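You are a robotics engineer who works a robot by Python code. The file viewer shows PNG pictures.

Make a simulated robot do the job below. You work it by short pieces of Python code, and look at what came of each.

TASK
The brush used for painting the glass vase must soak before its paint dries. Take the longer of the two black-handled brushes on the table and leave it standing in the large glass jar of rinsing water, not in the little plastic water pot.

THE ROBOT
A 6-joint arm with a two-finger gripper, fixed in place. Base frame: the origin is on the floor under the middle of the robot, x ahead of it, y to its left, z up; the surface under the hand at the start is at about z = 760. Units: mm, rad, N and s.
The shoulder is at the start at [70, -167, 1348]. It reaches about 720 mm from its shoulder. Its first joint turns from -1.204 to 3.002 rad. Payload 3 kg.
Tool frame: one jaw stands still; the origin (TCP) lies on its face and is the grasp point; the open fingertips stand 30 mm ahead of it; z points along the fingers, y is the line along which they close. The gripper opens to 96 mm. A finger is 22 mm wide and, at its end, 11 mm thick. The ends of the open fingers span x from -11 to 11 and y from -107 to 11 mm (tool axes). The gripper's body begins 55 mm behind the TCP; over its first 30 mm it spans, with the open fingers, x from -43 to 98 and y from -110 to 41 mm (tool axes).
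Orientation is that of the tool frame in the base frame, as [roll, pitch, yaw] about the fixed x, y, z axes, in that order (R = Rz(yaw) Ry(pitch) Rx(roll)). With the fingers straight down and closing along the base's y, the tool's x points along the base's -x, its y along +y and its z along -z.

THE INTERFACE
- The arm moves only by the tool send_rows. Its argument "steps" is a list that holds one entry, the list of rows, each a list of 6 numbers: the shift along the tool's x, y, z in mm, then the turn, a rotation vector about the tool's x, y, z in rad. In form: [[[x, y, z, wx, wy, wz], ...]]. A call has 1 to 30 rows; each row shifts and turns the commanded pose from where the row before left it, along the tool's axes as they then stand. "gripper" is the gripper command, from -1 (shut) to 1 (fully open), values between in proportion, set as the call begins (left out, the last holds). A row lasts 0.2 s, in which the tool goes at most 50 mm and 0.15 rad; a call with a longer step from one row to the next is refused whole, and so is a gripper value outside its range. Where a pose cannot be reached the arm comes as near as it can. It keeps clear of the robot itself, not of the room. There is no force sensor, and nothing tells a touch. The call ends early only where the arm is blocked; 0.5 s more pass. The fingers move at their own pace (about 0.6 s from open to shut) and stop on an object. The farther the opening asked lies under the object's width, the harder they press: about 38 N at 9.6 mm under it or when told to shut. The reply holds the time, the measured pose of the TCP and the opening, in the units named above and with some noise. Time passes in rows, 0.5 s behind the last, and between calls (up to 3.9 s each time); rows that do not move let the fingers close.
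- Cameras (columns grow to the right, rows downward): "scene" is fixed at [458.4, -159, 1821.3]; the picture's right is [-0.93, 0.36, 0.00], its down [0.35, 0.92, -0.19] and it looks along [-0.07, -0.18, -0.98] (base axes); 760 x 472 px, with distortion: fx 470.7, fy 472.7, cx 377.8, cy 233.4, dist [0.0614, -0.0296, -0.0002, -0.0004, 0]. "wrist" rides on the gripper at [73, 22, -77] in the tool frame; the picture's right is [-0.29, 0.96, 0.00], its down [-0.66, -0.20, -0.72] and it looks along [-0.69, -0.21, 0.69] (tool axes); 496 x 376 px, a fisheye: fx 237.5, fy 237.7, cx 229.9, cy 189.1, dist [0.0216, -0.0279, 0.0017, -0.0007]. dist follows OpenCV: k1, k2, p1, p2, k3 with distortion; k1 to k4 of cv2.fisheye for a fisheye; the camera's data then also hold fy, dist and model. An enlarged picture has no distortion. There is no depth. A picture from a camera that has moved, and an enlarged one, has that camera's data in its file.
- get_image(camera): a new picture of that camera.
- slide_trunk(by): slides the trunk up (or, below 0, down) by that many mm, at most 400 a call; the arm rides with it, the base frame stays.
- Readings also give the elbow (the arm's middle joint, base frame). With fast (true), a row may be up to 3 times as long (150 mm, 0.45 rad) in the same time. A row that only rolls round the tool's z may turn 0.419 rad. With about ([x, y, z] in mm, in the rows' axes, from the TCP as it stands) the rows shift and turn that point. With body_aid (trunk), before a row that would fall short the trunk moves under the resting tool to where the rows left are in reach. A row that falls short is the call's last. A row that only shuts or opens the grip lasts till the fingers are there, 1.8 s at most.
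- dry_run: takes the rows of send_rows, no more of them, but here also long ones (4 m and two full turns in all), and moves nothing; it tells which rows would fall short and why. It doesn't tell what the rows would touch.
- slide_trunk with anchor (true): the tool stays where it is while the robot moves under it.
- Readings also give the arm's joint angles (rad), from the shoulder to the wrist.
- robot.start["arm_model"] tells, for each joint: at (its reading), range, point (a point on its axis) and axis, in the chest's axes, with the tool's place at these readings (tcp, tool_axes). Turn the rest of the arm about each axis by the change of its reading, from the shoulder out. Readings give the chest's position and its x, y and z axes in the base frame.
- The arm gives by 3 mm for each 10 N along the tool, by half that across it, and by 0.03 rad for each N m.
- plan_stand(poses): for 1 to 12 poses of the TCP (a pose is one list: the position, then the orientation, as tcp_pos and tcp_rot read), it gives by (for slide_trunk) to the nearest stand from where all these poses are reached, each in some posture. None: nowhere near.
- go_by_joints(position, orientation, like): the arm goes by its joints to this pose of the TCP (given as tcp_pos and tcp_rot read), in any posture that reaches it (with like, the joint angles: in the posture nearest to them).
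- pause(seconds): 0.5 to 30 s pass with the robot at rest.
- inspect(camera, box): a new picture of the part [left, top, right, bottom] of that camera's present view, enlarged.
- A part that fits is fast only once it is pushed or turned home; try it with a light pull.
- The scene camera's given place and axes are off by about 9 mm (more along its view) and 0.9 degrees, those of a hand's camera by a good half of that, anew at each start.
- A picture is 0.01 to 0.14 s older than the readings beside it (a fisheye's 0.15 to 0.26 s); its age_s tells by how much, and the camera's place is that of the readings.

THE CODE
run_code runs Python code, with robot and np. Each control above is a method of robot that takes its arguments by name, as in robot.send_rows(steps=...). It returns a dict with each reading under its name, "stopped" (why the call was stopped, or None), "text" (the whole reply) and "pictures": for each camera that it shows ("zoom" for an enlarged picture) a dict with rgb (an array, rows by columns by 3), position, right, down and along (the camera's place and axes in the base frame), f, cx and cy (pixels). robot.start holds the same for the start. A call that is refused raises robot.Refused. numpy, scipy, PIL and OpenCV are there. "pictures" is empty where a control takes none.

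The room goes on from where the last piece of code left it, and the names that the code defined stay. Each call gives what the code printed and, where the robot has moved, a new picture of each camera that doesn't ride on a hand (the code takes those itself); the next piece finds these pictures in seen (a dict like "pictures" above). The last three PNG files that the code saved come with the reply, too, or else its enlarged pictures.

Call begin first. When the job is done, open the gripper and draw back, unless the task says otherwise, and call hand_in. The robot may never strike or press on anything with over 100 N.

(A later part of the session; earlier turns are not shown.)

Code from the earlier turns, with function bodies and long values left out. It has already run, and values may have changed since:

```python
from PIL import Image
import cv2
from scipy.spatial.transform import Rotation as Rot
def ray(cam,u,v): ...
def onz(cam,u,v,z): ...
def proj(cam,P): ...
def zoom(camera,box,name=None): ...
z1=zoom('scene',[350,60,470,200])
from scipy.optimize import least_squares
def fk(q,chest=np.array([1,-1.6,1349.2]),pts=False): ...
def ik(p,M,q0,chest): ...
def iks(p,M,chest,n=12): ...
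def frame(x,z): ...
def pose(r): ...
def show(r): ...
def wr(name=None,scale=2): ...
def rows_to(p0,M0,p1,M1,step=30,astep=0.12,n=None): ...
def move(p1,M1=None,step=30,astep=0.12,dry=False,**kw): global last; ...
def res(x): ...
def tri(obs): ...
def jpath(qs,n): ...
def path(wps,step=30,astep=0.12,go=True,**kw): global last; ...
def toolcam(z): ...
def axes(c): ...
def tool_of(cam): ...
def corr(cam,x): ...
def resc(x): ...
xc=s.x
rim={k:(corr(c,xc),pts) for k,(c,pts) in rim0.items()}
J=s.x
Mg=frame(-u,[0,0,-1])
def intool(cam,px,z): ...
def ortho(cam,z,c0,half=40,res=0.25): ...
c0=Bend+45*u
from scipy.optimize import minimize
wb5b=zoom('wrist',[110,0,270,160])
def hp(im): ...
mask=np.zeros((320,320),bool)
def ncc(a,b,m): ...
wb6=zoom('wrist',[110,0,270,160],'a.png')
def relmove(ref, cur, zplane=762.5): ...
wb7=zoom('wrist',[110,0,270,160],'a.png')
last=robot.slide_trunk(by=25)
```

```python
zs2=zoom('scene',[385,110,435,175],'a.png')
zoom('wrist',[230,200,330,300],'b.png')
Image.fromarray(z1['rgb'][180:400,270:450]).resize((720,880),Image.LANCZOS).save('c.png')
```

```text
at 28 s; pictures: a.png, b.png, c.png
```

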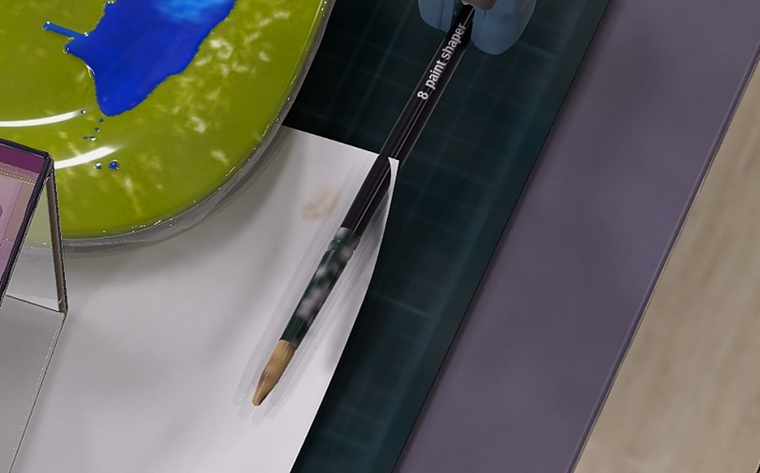

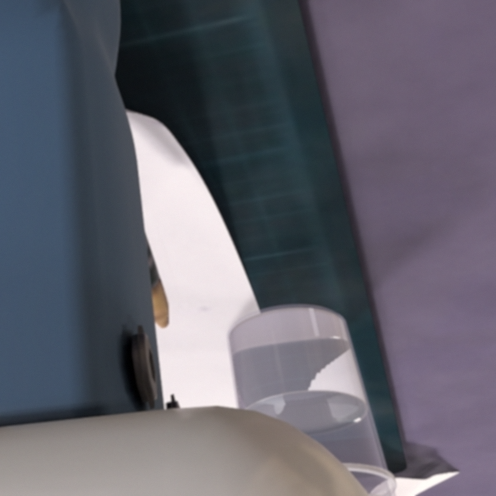

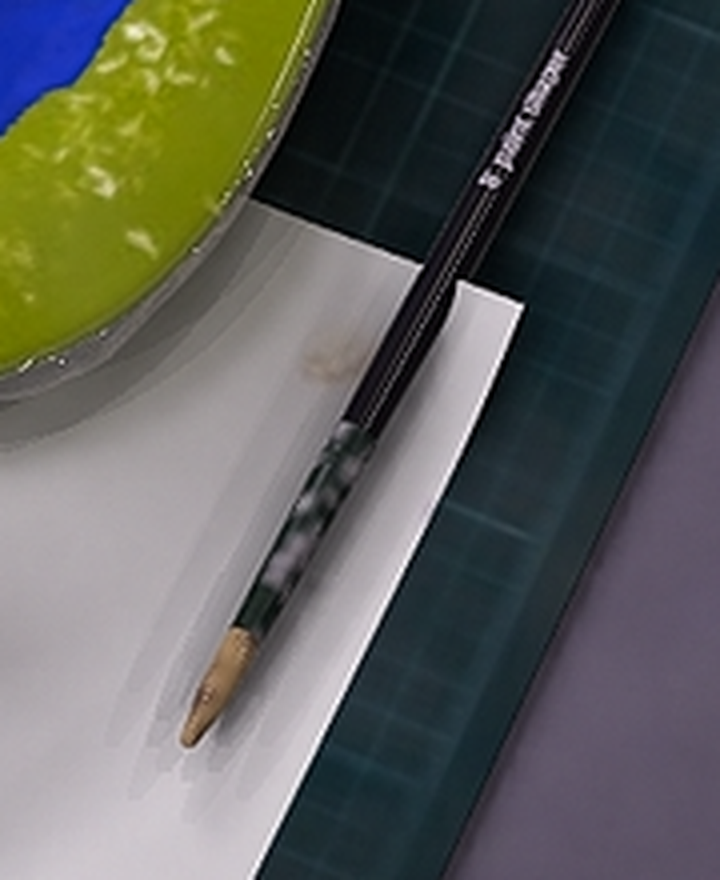

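```python
last=robot.slide_trunk(by=8);show(last)
robot.pause(seconds=0.5)
zs3=zoom('scene',[385,110,435,175],'a.png')
zoom('wrist',[230,200,330,300],'b.png')
```

```text
{'stopped': None, 'time': 29.2, 'tcp_pos': [192.4, -605.3, 825.5], 'tcp_rot': [-3.141, 0.002, -2.415], 'grip_width': 7.2, 'joint angles': [-0.316, 1.11, 0.0, 0.967, 1.37, -1.051, -1.351], 'elbow': [61.0, -402.7, 1150.8], 'chest position': [-0.5, -3.3, 1271.5]}
at 30 s; pictures: scene, a.png, b.png
```

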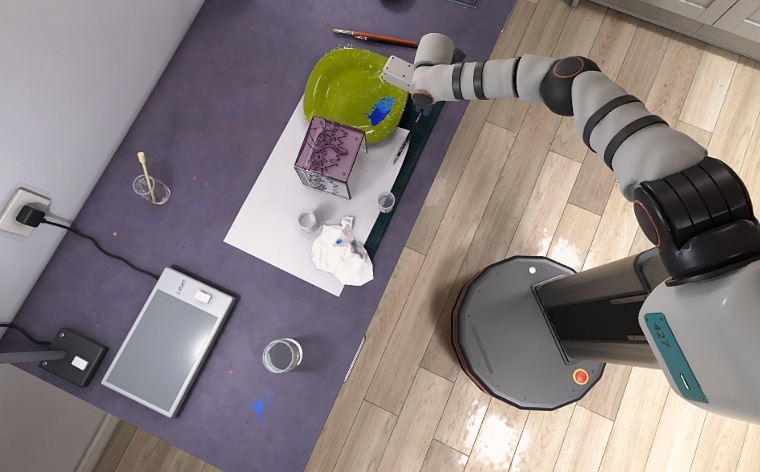

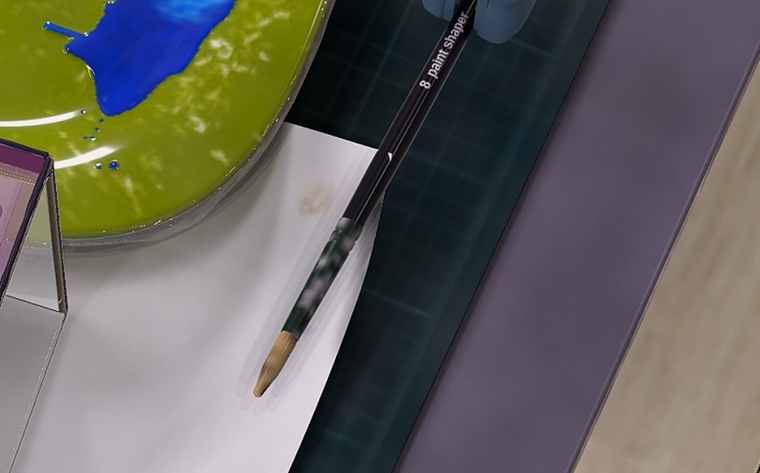

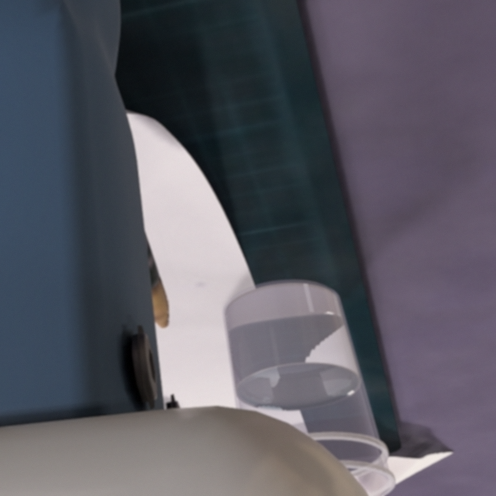

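```python
last=robot.slide_trunk(by=7);show(last)
robot.pause(seconds=0.5)
zs4=zoom('scene',[385,110,435,175],'a.png')
zoom('wrist',[230,200,330,300],'b.png')
```

```text
{'stopped': None, 'time': 30.5, 'tcp_pos': [192.0, -603.5, 833.1], 'tcp_rot': [-3.141, 0.0, -2.415], 'grip_width': 7.2, 'joint angles': [-0.335, 1.121, 0.0, 0.981, 1.381, -1.044, -1.34], 'elbow': [56.8, -402.8, 1161.7], 'chest position': [-0.9, -3.9, 1278.2]}
at 31 s; pictures: scene, a.png, b.png
```

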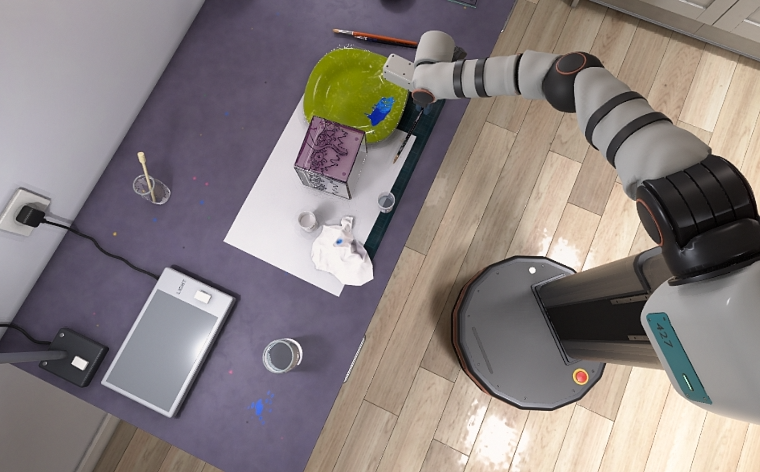

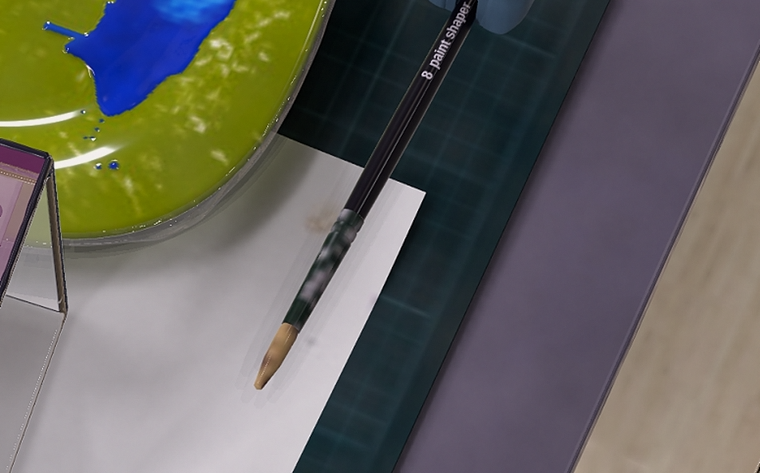

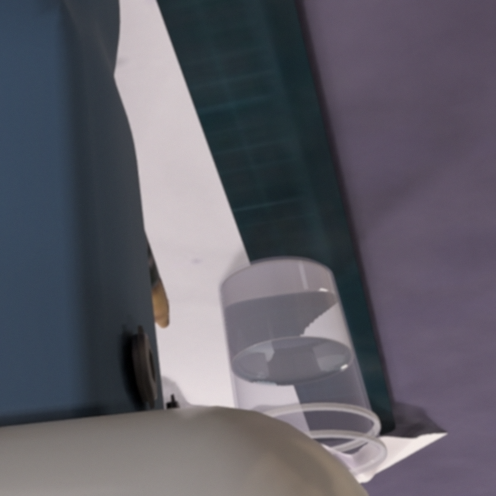

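```python
last=robot.slide_trunk(by=75);show(last)
robot.pause(seconds=0.5)
wt=zoom('wrist',[230,230,300,300],'a.png')
wh=zoom('wrist',[110,0,270,160],'b.png')
def toolray(cam,px):
    p,M=tool_of(cam);o,d=ray(corr(cam,xc),*px);return M.T@(o-p),M.T@d
o,d=toolray(wh,(190,100));print('end',[o+d*(z-o[2])/d[2] for z in (25,28,31)])
def relpose(tip,yaw,th,tipt=np.array([-155,-3.6,27.])):
    a=np.radians(yaw);b=np.radians(th)
    z=np.array([np.cos(a)*np.cos(b),np.sin(a)*np.cos(b),-np.sin(b)])
    M=frame([0,0,1],z)
    return np.array(tip)-M@tipt,M
for yaw in (-40,-25,25,40):
    for dz in (-100,-160,-220):
        h=np.array([np.cos(np.radians(yaw)),np.sin(np.radians(yaw)),0])
        p,M=relpose(np.array([673,-194,768])-15*h,yaw,20)
        c=np.array([1,-1.6,1349.2+dz])
        print(yaw,dz,p,[(q,fk(q,c,True)[2][2].round()) for q in iks(p,M,c,12)])
```

```text
{'stopped': None, 'time': 32.4, 'tcp_pos': [192.9, -606.0, 907.7], 'tcp_rot': [-3.141, 0.0, -2.415], 'grip_width': 7.2, 'joint angles': [-0.3, 1.101, 0.0, 0.955, 1.356, -1.054, -1.358], 'elbow': [61.1, -399.0, 1233.6], 'chest position': [-0.3, -3.0, 1355.6]}
end [array([72.92, -1.72, 25.  ]), array([73.03, -2.56, 28.  ]), array([73.14, -3.39, 31.  ])]
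-40 -100 [ 680.37 -204.88  922.89] []
-40 -160 [ 680.37 -204.88  922.89] [(array([ 0.9 , -0.16,  0.  ,  0.31, -1.52, -0.8 , -1.41]), array([ 291., -125., 1051.])), (array([ 0.81, -0.1 ,  0.  ,  0.89,  2.08,  0.89,  1.08]), array([ 277., -141., 1028.]))]
-40 -220 [ 680.37 -204.88  922.89] [(array([ 0.85, -0.2 ,  0.  ,  0.64, -1.31, -0.88, -1.78]), array([ 281., -114.,  981.])), (array([ 0.8 , -0.1 ,  0.  ,  1.12,  2.22,  1.  ,  0.86]), array([ 276., -142.,  966.]))]
-25 -100 [ 682.94 -202.61  922.89] [(array([ 0.82, -0.05,  0.  ,  0.24, -1.84, -0.47, -1.13]), array([ 280., -154., 1091.])), (array([ 0.71, -0.01,  0.  ,  0.82,  2.22,  0.54,  1.  ]), array([ 262., -164., 1069.]))]
-25 -160 [ 682.94 -202.61  922.89] [(array([ 0.7 , -0.13,  0.  ,  0.69, -1.28, -0.54, -1.82]), array([ 259., -134., 1008.])), (array([0.66, 0.01, 0.  , 1.11, 2.49, 0.69, 0.7 ]), array([ 252., -170.,  999.]))]
-25 -220 [ 682.94 -202.61  922.89] [(array([ 0.71, -0.17,  0.  ,  0.93, -1.01, -0.68, -2.19]), array([ 260., -122.,  952.])), (array([0.68, 0.02, 0.  , 1.27, 2.61, 0.84, 0.54]), array([ 257., -173.,  943.]))]
25 -100 [ 685.98 -191.92  922.89] [(array([ 0.81,  0.15,  0.  ,  0.65,  1.2 , -0.6 ,  1.92]), array([ 277., -207., 1091.])), (array([ 1.08,  0.18,  0.  ,  0.15,  1.53, -0.59,  1.49]), array([ 310., -215., 1153.]))]
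25 -160 [ 685.98 -191.92  922.89] [(array([ 0.7 ,  0.14,  0.  ,  1.03,  0.88, -0.72,  2.33]), array([ 259., -204., 1009.])), (array([ 0.76,  0.23,  0.  ,  0.55, -1.66,  0.62, -1.5 ]), array([ 267., -226., 1024.]))]
25 -220 [ 685.98 -191.92  922.89] [(array([ 0.72,  0.14,  0.  ,  1.21,  0.74, -0.86,  2.52]), array([ 261., -204.,  952.])), (array([ 0.76,  0.28,  0.  ,  0.8 , -1.92,  0.71, -1.13]), array([ 263., -240.,  965.]))]
40 -100 [ 685.   -188.63  922.89] []
40 -160 [ 685.   -188.63  922.89] [(array([ 0.99,  0.23,  0.  ,  0.55,  1.27, -0.93,  1.82]), array([ 298., -227., 1072.])), (array([ 1.14,  0.23,  0.  ,  0.26,  1.35, -0.91,  1.64]), array([ 314., -228., 1109.]))]
40 -220 [ 685.   -188.63  922.89] [(array([ 0.88,  0.24,  0.  ,  0.95,  1.11, -1.03,  2.15]), array([ 285., -228.,  989.])), (array([ 0.97,  0.29,  0.  ,  0.38, -1.7 ,  0.95, -1.56]), array([ 293., -243., 1011.]))]
at 33 s; pictures: scene, a.png, b.png
```

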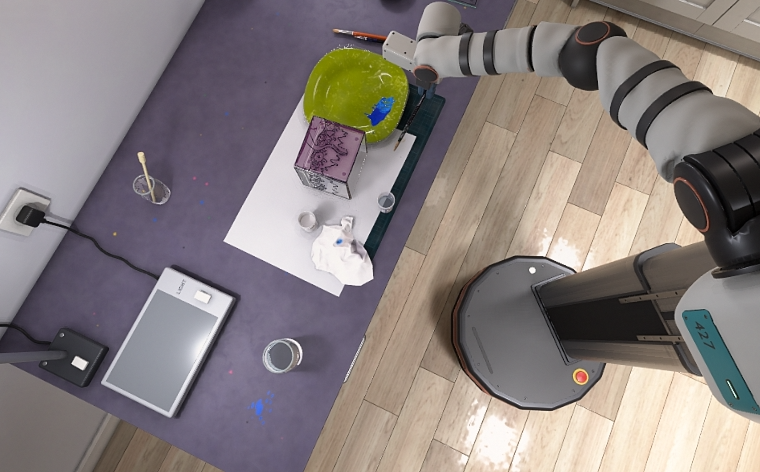

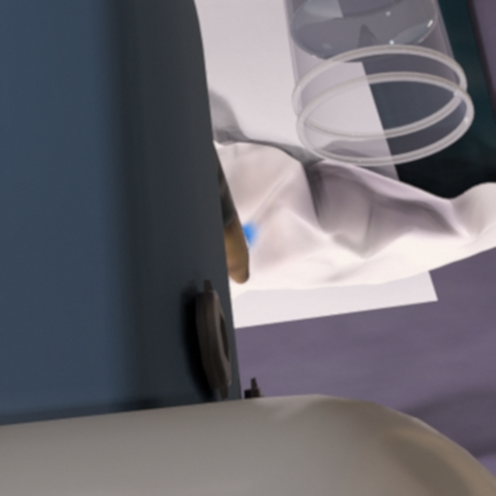

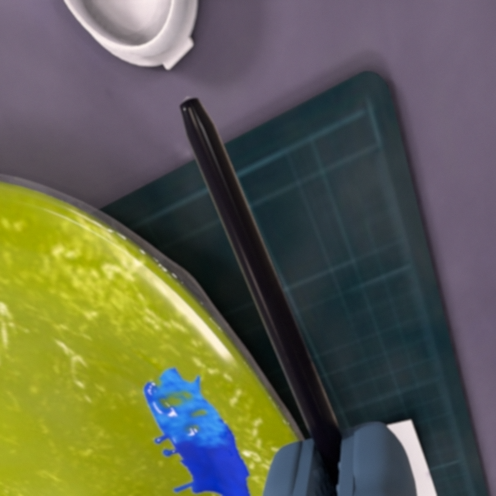

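```python
o,d=toolray(wt,(241,282));print('tip',[o+d*(x-o[0])/d[0] for x in (-150,-155,-160)])
tipt=o+d*(-155-o[0])/d[0]
endt=np.array([73,-2.6,28.])
ch=np.array(last['chest position'])
yaw=-25;h=np.array([np.cos(np.radians(yaw)),np.sin(np.radians(yaw)),0])
pf,Mf=relpose(np.array([673,-194,768])-15*h,yaw,20,tipt)
qf,e=ik(pf+[0,0,200],Mf,[0.7,-0.16,0,0.86,-1.09,-0.63,-2.08],ch);print(qf,e)
pm=np.array([410,-350,1000.])
qm,e=ik(pm,Mg,[0.29,0.52,0,1.48,0.51,-1.78,-0.77],ch);print(qm,e)
body=np.array([[x,y,z] for x in (-43,98) for y in (-110,41) for z in (-55,-85)])
for q in jpath([qm,qf],16):
    p,M,P=fk(q,ch,True);print(q,p,'tip',p+M@tipt,'end',p+M@endt,'body',(p+body@M.T)[:,2].min().round())
```

```text
tip [array([-150.  ,   -2.72,   21.8 ]), array([-155.  ,   -3.36,   23.96]), array([-160.  ,   -4.  ,   26.12])]
[ 0.72 -0.15  0.    0.8  -1.13 -0.61 -2.02] 1.1060068808309806e-12
[ 0.24  0.48  0.    1.64  0.49 -1.87 -0.69] 4.901038720730146e-10
[ 0.27  0.44  0.    1.58  0.38 -1.79 -0.77] [ 428.07 -356.26  997.03] tip [ 543.72 -252.64  974.73] end [ 378.94 -410.16  968.73] body 1048.0
[ 0.3   0.4   0.    1.53  0.28 -1.71 -0.85] [ 445.48 -362.01  995.57] tip [ 556.83 -253.91  972.63] end [ 400.74 -420.1   968.29] body 1043.0
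[ 0.33  0.36  0.    1.48  0.18 -1.63 -0.94] [ 462.39 -366.88  995.65] tip [ 568.19 -253.97  969.77] end [ 422.46 -429.36  970.74] body 1038.0
[ 0.36  0.32  0.    1.43  0.08 -1.55 -1.02] [ 478.98 -370.49  997.33] tip [ 577.99 -252.84  966.23] end [ 444.3  -437.31  976.1 ] body 1034.0
[ 0.39  0.28  0.    1.37 -0.02 -1.48 -1.1 ] [ 495.46 -372.49 1000.64] tip [ 586.42 -250.6   962.16] end [ 466.52 -443.31  984.31] body 1031.0
[ 0.42  0.24  0.    1.32 -0.12 -1.4  -1.19] [ 512.01 -372.54 1005.58] tip [ 593.67 -247.42  957.76] end [ 489.36 -446.71  995.26] body 1028.0
[ 0.45  0.2   0.    1.27 -0.22 -1.32 -1.27] [ 528.82 -370.32 1012.12] tip [ 599.97 -243.48  953.3 ] end [ 513.01 -446.86 1008.75] body 1028.0
[ 0.48  0.16  0.    1.22 -0.32 -1.24 -1.35] [ 546.   -365.51 1020.2 ] tip [ 605.53 -238.97  949.1 ] end [ 537.58 -443.16 1024.53] body 1029.0
[ 0.51  0.12  0.    1.16 -0.42 -1.16 -1.44] [ 563.61 -357.8  1029.72] tip [ 610.62 -234.07  945.5 ] end [ 563.05 -435.01 1042.26] body 1031.0
[ 0.54  0.08  0.    1.11 -0.52 -1.08 -1.52] [ 581.64 -346.91 1040.57] tip [ 615.53 -228.92  942.89] end [ 589.26 -421.89 1061.52] body 1035.0
[ 0.57  0.04  0.    1.06 -0.62 -1.   -1.6 ] [ 599.98 -332.58 1052.56] tip [ 620.59 -223.56  941.66] end [ 615.9  -403.35 1081.86] body 1042.0
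[ 0.6   0.01  0.    1.01 -0.72 -0.92 -1.68] [ 618.41 -314.59 1065.51] tip [ 626.14 -217.96  942.17] end [ 642.48 -379.04 1102.75] body 1050.0
[ 0.63 -0.03  0.    0.95 -0.82 -0.84 -1.77] [ 636.64 -292.76 1079.18] tip [ 632.53 -211.94  944.79] end [ 668.34 -348.76 1123.67] body 1060.0
[ 0.66 -0.07  0.    0.9  -0.93 -0.77 -1.85] [ 654.26 -266.99 1093.32] tip [ 640.05 -205.2   949.83] end [ 692.68 -312.49 1144.04] body 1072.0
[ 0.69 -0.11  0.    0.85 -1.03 -0.69 -1.93] [ 670.77 -237.24 1107.64] tip [ 648.97 -197.3   957.51] end [ 714.62 -270.41 1163.29] body 1085.0
[ 0.72 -0.15  0.    0.8  -1.13 -0.61 -2.02] [ 685.63 -203.6  1121.85] tip [ 659.41 -187.66  968.  ] end [ 733.2  -222.91 1180.87] body 1100.0
at 33 s; pictures: none, as the robot has not moved
```

```python
ok=path([([195,-598,935],Mg),([280,-490,942],Mg),([340,-410,985],Mg),(pm,Mg)],step=20)
robot.pause(seconds=0.5)
zoom('wrist',[110,0,270,160],'a.png');wr('b.png')
```

```text
20 every row is in reach
{'stopped': None, 'time': 37.9, 'tcp_pos': [410.7, -349.8, 998.4], 'tcp_rot': [3.135, -0.003, -2.426], 'grip_width': 7.2, 'joint angles': [0.237, 0.478, 0.0, 1.651, 0.487, -1.883, -0.679], 'elbow': [153.6, -287.8, 1137.5], 'chest position': [0.1, -3.4, 1354.3]}
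at 38 s; pictures: scene, a.png, b.png
```

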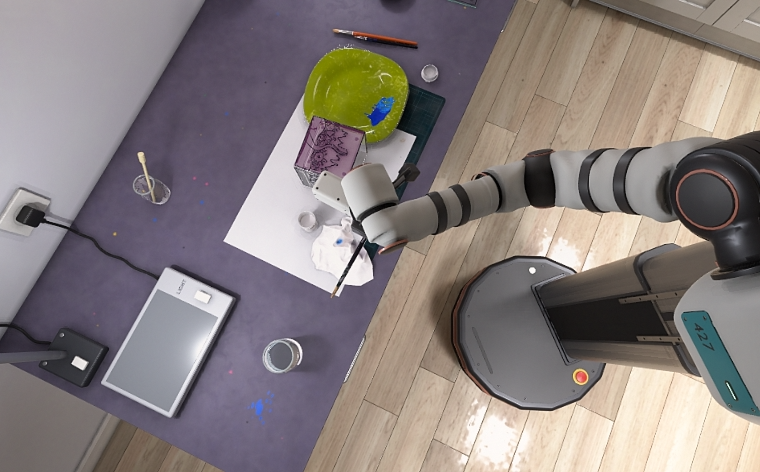

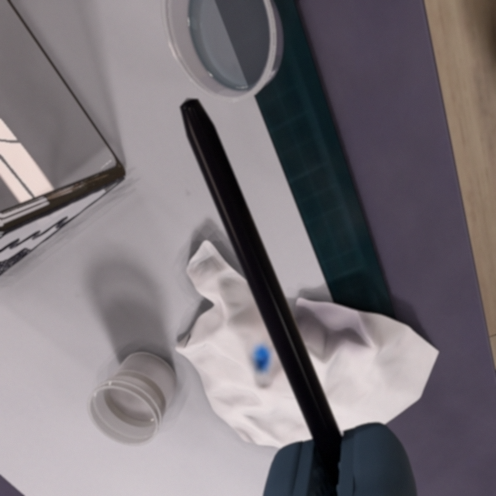

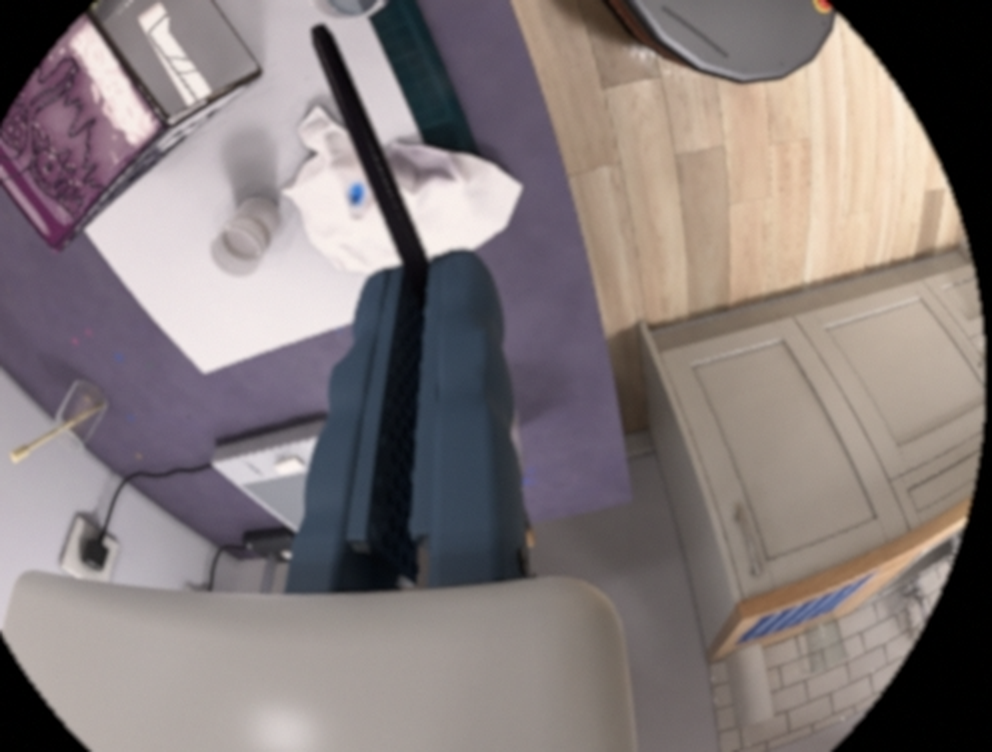

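```python
sl1=zoom('scene',[300,220,400,310],'c.png');pl1=pose(last)
qs=jpath([np.array(last['joint angles']),qf],26)
wps=[fk(q,ch) for q in qs]
ok=path(wps,step=45,astep=0.14)
robot.pause(seconds=0.5)
wv=wr('a.png')
sv=zoom('scene',[220,300,340,400],'b.png')
```

```text
26 every row is in reach
{'stopped': None, 'time': 44.8, 'tcp_pos': [685.5, -200.9, 1123.3], 'tcp_rot': [3.138, -1.223, -0.43], 'grip_width': 7.2, 'joint angles': [0.703, -0.161, 0.0, 0.84, -1.105, -0.621, -2.056], 'elbow': [259.7, -125.9, 1174.7], 'chest position': [1.0, -0.7, 1353.7]}
at 45 s; pictures: scene, c.png, a.png, b.png
```

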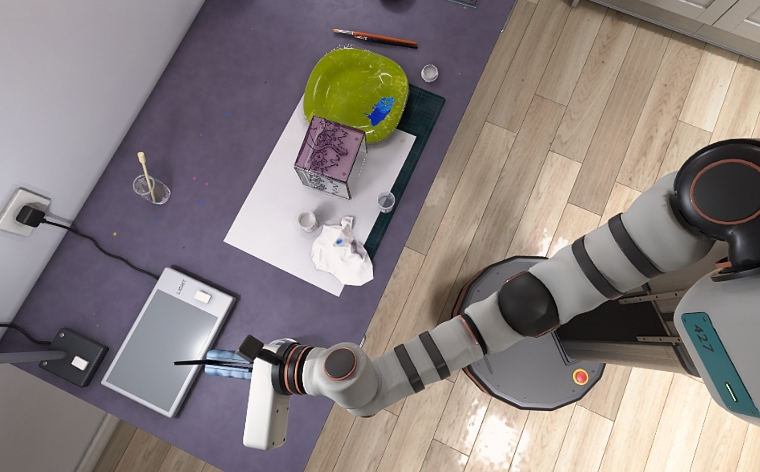

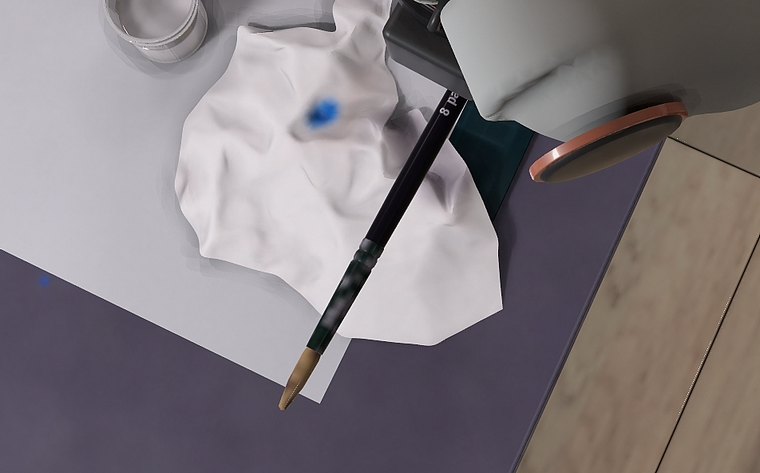

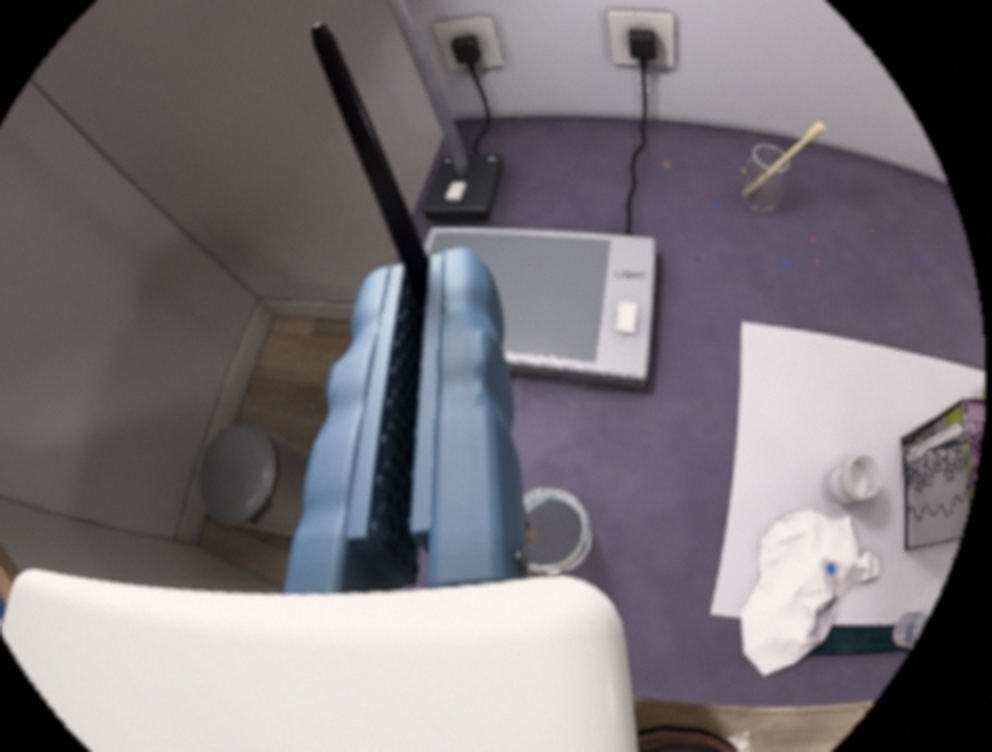

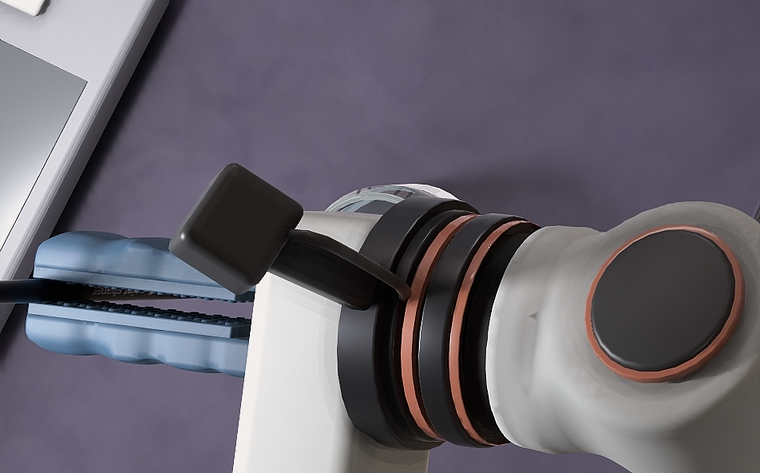

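```python
wk1=zoom('wrist',[240,230,310,300],'a.png')
last=robot.slide_trunk(by=-85);show(last)
robot.pause(seconds=0.5)
wk2=zoom('wrist',[225,215,310,300],'b.png')
p,M=tool_of(wk2);print('tip',p+M@tipt)
def circ(cam,x,r=None):
    r=x[3] if r is None else r
    return np.array([proj(corr(cam,xc),[x[0]+r*np.cos(a),x[1]+r*np.sin(a),x[2]]) for a in np.linspace(0,2*np.pi,36)])
im=wk2['rgb'].copy()
for q in circ(wk2,J): cv2.circle(im,(int(q[0]),int(q[1])),2,(255,0,0),-1)
Image.fromarray(im).save('c.png')
```

```text
{'stopped': None, 'time': 46.9, 'tcp_pos': [683.9, -202.0, 1037.7], 'tcp_rot': [3.141, -1.224, -0.432], 'grip_width': 7.2, 'joint angles': [0.7, -0.161, 0.0, 0.848, -1.101, -0.621, -2.063], 'elbow': [256.6, -124.7, 1087.3], 'chest position': [1.9, -2.0, 1268.5]}
tip [ 658.5  -187.27  884.23]
at 47 s; pictures: scene, a.png, b.png, c.png
```

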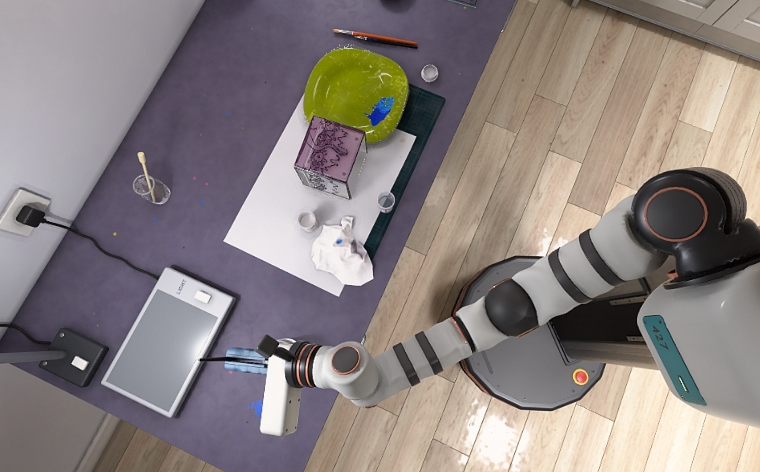

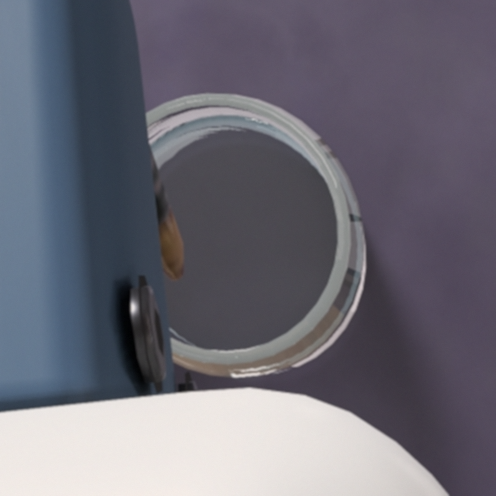

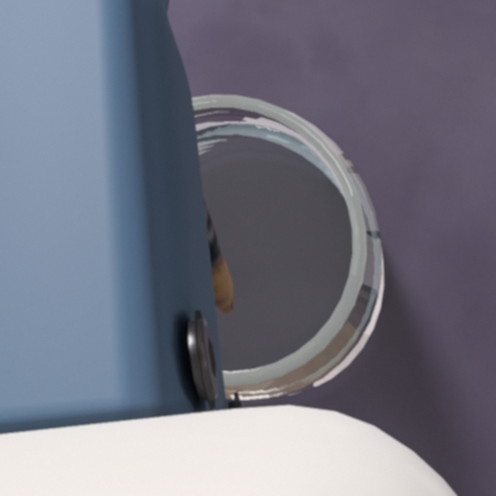

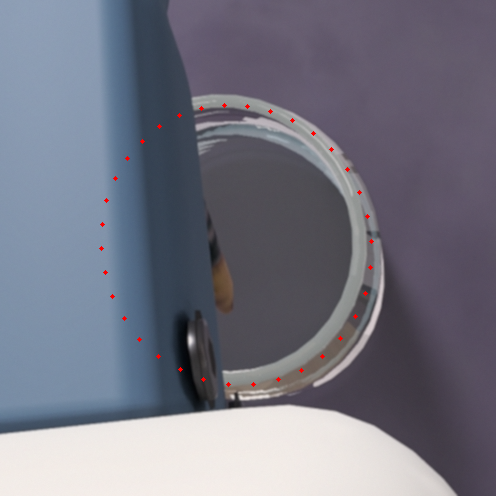

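```python
rimN={3:(corr(wk2,xc),[(200,103),(250,105),(300,127),(340,175),(359,240),(348,295),(315,347),(270,372),(232,379)]),
4:(corr(wk1,xc),[(155,117),(210,101),(270,114),(320,155),(344,225),(330,290),(290,336),(230,356),(180,350)])}
rim_old=dict(rim)
rim={**rim_old,**rimN}
s=least_squares(res,J);print('all',s.x,np.abs(s.fun).max());Jall=s.x
rim=rimN
s=least_squares(res,J);print('new',s.x,np.abs(s.fun).max())
s=least_squares(lambda x:res([x[0],x[1],Jall[2],x[2]]),[J[0],J[1],J[3]]);print('new, z fixed',s.x,np.abs(s.fun).max())
C=np.array([s.x[0],s.x[1],0.])
tipt=np.array([-156,-3.5,24.4])
def tippose(a,z,th=20): return relpose(C+a*h+[0,0,z],yaw,th,tipt)
ok=path([tippose(6,875),tippose(2,835)],step=8)
robot.pause(seconds=0.5)
wk3=zoom('wrist',[210,200,310,300],'a.png')
p,M=tool_of(wk3);print('tip',p+M@tipt)
```

```text
all [ 675.63 -193.56  850.78   29.38] 1.7188853217285782
new [ 675.79 -192.58  851.81   29.42] 0.5073439451683797
new, z fixed [ 675.93 -192.54   29.51] 0.5033021204420294
10 every row is in reach
{'stopped': None, 'time': 49.6, 'tcp_pos': [704.3, -210.2, 989.5], 'tcp_rot': [3.141, -1.223, -0.433], 'grip_width': 7.2, 'joint angles': [0.853, -0.072, 0.0, 0.365, -1.545, -0.475, -1.473], 'elbow': [285.9, -149.3, 1119.0], 'chest position': [2.3, -2.4, 1268.5]}
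tip [ 677.91 -195.48  833.89]
at 50 s; pictures: scene, a.png
```

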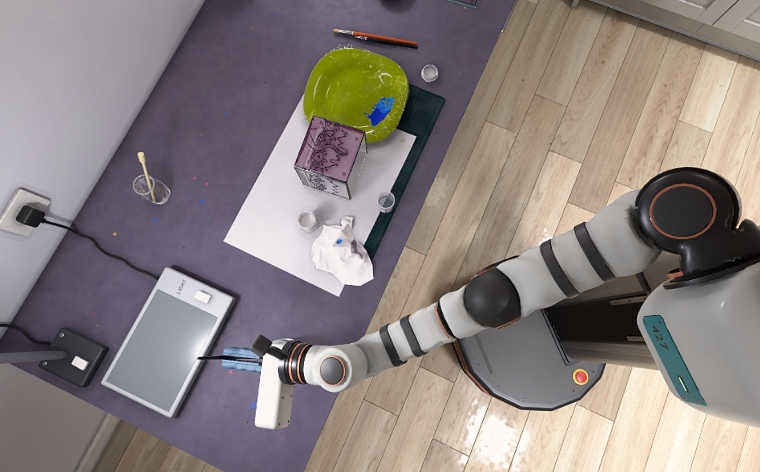

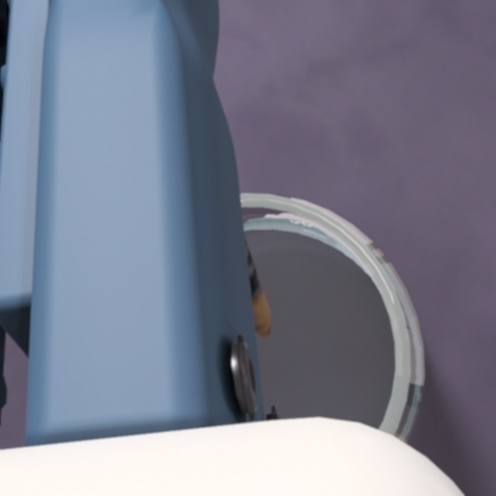

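```python
ok=path([tippose(-4,830)],step=4)
last=robot.slide_trunk(by=-100,anchor=True);show(last)
p,M=pose(last);print('tip',p+M@tipt)
ok=path([tippose(-13,782)],step=6)
robot.pause(seconds=0.5)
wk4=zoom('wrist',[200,170,330,300],'a.png')
wh4=zoom('wrist',[110,0,270,160],'b.png')
p,M=tool_of(wk4);print('tip',p+M@tipt)
sv=zoom('scene',[220,300,340,400],'c.png')
```

```text
3 every row is in reach
{'stopped': None, 'time': 51.1, 'tcp_pos': [698.7, -205.9, 984.3], 'tcp_rot': [-3.138, -1.223, -0.444], 'grip_width': 7.2, 'joint angles': [0.822, -0.082, 0.0, 0.403, -1.529, -0.49, -1.492], 'elbow': [279.6, -147.7, 1112.5], 'chest position': [2.3, -2.3, 1268.5]}
{'stopped': None, 'time': 53.1, 'tcp_pos': [700.3, -206.3, 986.2], 'tcp_rot': [-3.14, -1.223, -0.442], 'grip_width': 7.2, 'joint angles': [0.806, -0.168, 0.0, 0.857, -0.983, -0.703, -2.203], 'elbow': [277.4, -124.8, 1008.4], 'chest position': [2.0, -1.2, 1169.5]}
tip [ 674.48 -190.17  831.23]
9 every row is in reach
{'stopped': None, 'time': 56.0, 'tcp_pos': [689.7, -205.0, 934.5], 'tcp_rot': [-3.141, -1.22, -0.436], 'grip_width': 7.2, 'joint angles': [0.721, -0.148, 0.0, 0.801, -1.114, -0.607, -2.03], 'elbow': [262.6, -127.4, 994.6], 'chest position': [1.8, -1.1, 1169.6]}
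tip [ 661.82 -189.53  781.67]
at 56 s; pictures: scene, a.png, b.png, c.png
```

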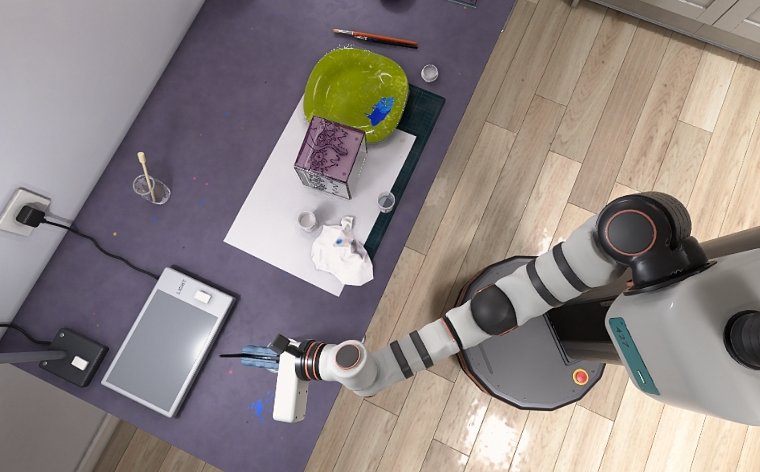

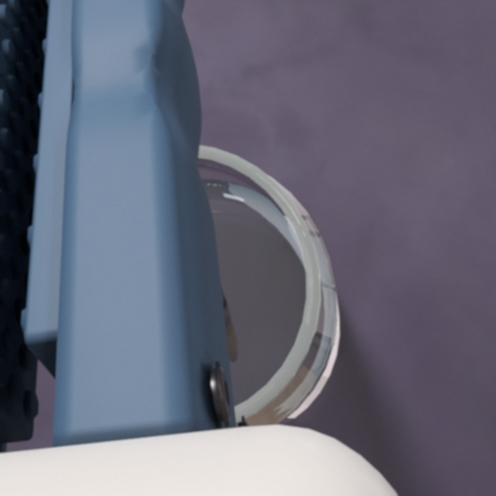

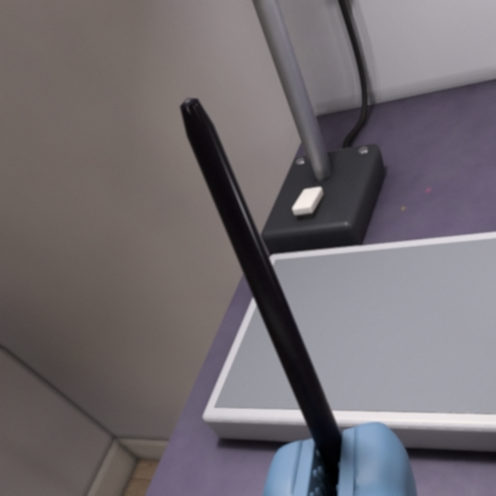

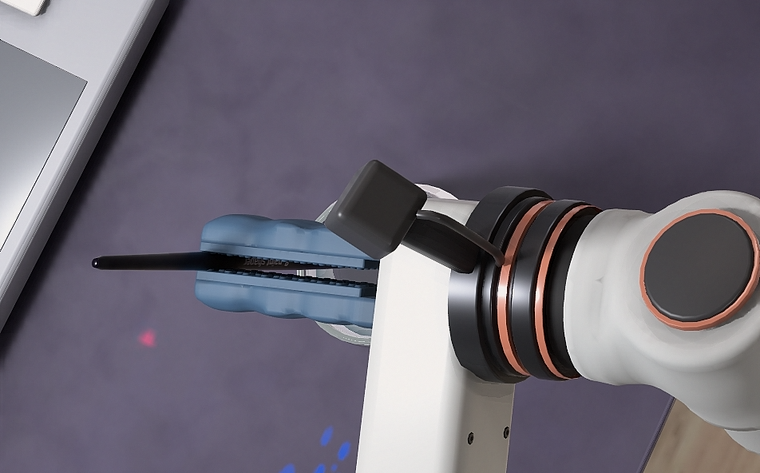

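```python
def endpx(z):
    g=z['rgb'].astype(float).sum(2)[70:140,160:230]
    m=g<110;ys,xs=np.nonzero(m);k=ys<ys.min()+8
    return xs[k].mean()+160,ys.min()+70
print(endpx(wh4))
ok=path([tippose(-15,775,21.5)],step=3)
robot.pause(seconds=0.5)
z_=zoom('wrist',[110,0,270,160]);print(endpx(z_));p,M=tool_of(z_);print('tip',p+M@tipt)
last=robot.slide_trunk(by=-5);show(last)
robot.pause(seconds=0.5)
wh5=zoom('wrist',[110,0,270,160],'b.png');print(endpx(wh5));p,M=tool_of(wh5);print('tip',p+M@tipt)
wk5=zoom('wrist',[200,170,330,300],'a.png')
sv=zoom('scene',[220,300,340,400],'c.png')
```

```text
(np.float64(192.47142857142856), np.int64(100))
3 every row is in reach
{'stopped': None, 'time': 57.4, 'tcp_pos': [691.6, -203.1, 930.7], 'tcp_rot': [3.135, -1.195, -0.43], 'grip_width': 7.2, 'joint angles': [0.745, -0.15, 0.0, 0.752, -1.108, -0.613, -2.023], 'elbow': [266.4, -126.7, 995.3], 'chest position': [1.9, -1.2, 1169.6]}
(np.float64(192.0), np.int64(100))
tip [ 661.   -186.17  776.67]
{'stopped': None, 'time': 58.5, 'tcp_pos': [692.3, -202.2, 924.8], 'tcp_rot': [3.139, -1.194, -0.433], 'grip_width': 7.2, 'joint angles': [0.749, -0.148, 0.0, 0.745, -1.114, -0.609, -2.014], 'elbow': [267.2, -129.5, 992.1], 'chest position': [1.8, -2.2, 1165.2]}
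(np.float64(192.1139240506329), np.int64(100))
tip [ 662.06 -185.38  770.43]
at 59 s; pictures: scene, b.png, a.png, c.png
```

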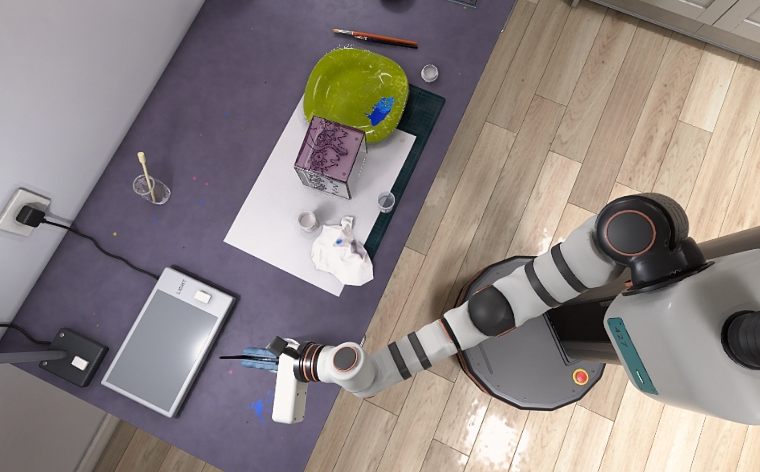

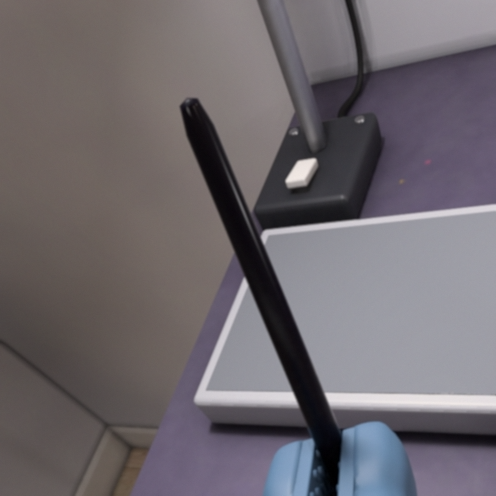

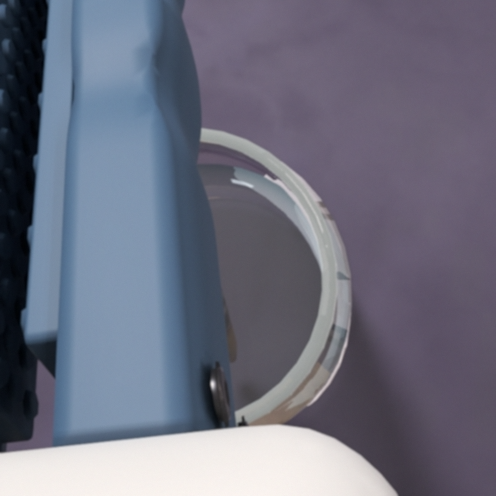

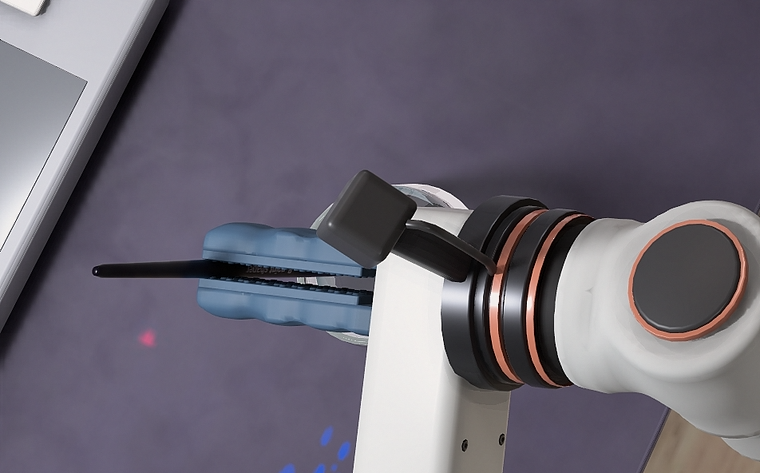

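```python
last=robot.slide_trunk(by=-2);show(last)
last=robot.send_rows(steps=[[[0,0,0,0,0,0]]*3],gripper=-0.75);show(last)
robot.pause(seconds=1)
last=robot.send_rows(steps=[[[0,0,0,0,0,0]]*3],gripper=-0.3);show(last)
robot.pause(seconds=1)
wr('a.png')
sv=zoom('scene',[200,300,340,400],'c.png')
```

```text
{'stopped': None, 'time': 59.7, 'tcp_pos': [691.9, -203.1, 922.3], 'tcp_rot': [3.136, -1.196, -0.43], 'grip_width': 7.2, 'joint angles': [0.749, -0.148, 0.0, 0.75, -1.107, -0.611, -2.025], 'elbow': [267.0, -127.6, 991.1], 'chest position': [2.1, -2.1, 1162.1]}
{'stopped': None, 'time': 60.7, 'tcp_pos': [691.7, -202.8, 922.6], 'tcp_rot': [3.139, -1.195, -0.434], 'grip_width': 12.1, 'joint angles': [0.749, -0.15, 0.0, 0.752, -1.103, -0.613, -2.026], 'elbow': [267.0, -127.6, 991.1], 'chest position': [1.9, -2.1, 1162.2]}
{'stopped': None, 'time': 62.9, 'tcp_pos': [691.8, -203.4, 922.7], 'tcp_rot': [3.14, -1.195, -0.434], 'grip_width': 34.0, 'joint angles': [0.749, -0.148, 0.0, 0.752, -1.1, -0.613, -2.03], 'elbow': [267.5, -128.7, 991.8], 'chest position': [1.9, -2.1, 1162.2]}
at 64 s; pictures: scene, a.png, c.png
```

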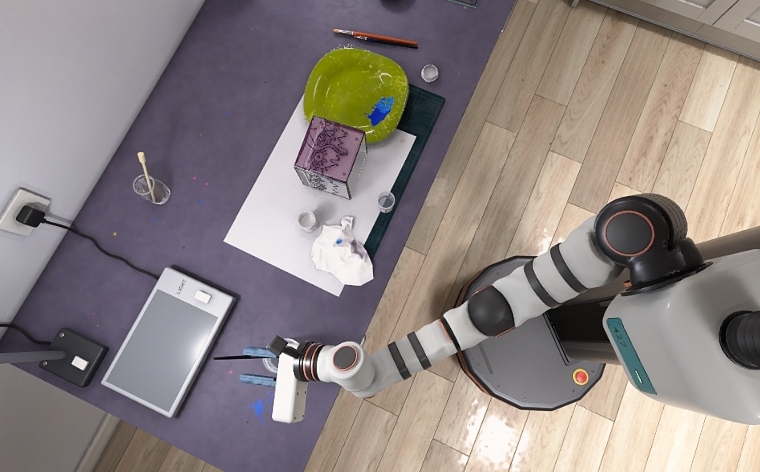

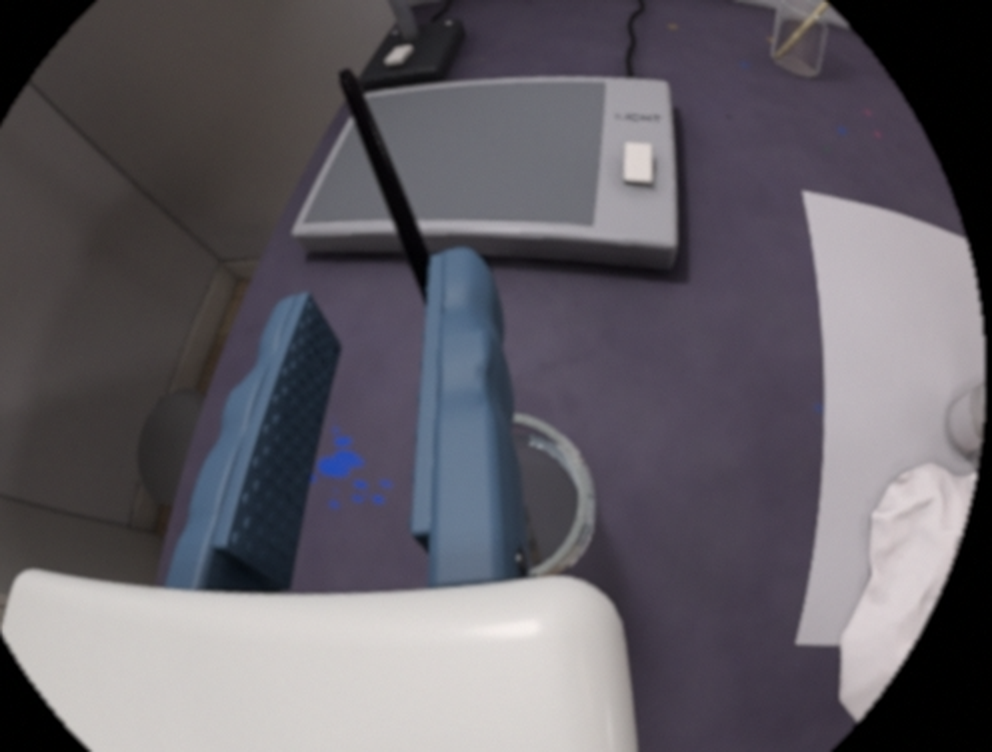

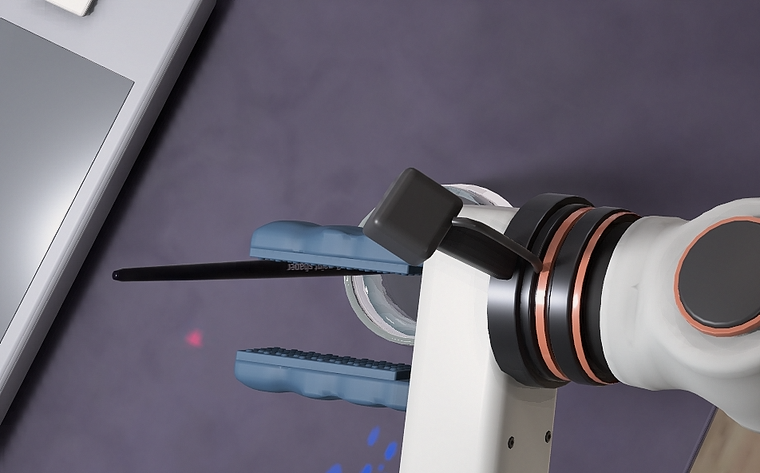

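```python
p,M=pose(last)
ok=path([(p-15*M[:,2]+3*M[:,1],M),(p-50*M[:,2]+5*M[:,1],M),(p-100*M[:,2]+5*M[:,1],M)],step=10)
last=robot.send_rows(steps=[[[0,0,0,0,0,0]]*3],gripper=1);show(last)
robot.pause(seconds=1)
wr('a.png')
sv=zoom('scene',[200,300,340,400],'c.png')
```

```text
11 would fall short: row 7, 8, 9, 10, 11 (row 7: the arm would meet the robot's body; short by 9.0 mm and 0.0 rad; another posture of the arm reaches the last pose; with body_aid the robot looks for a place from which the rows are in reach)
{'stopped': None, 'time': 65.1, 'tcp_pos': [691.8, -203.6, 924.1], 'tcp_rot': [-3.139, -1.191, -0.435], 'grip_width': 95.4, 'joint angles': [0.747, -0.15, 0.0, 0.759, -1.091, -0.616, -2.039], 'elbow': [268.0, -128.4, 988.5], 'chest position': [1.9, -2.1, 1162.2]}
at 66 s; pictures: scene, a.png, c.png
```

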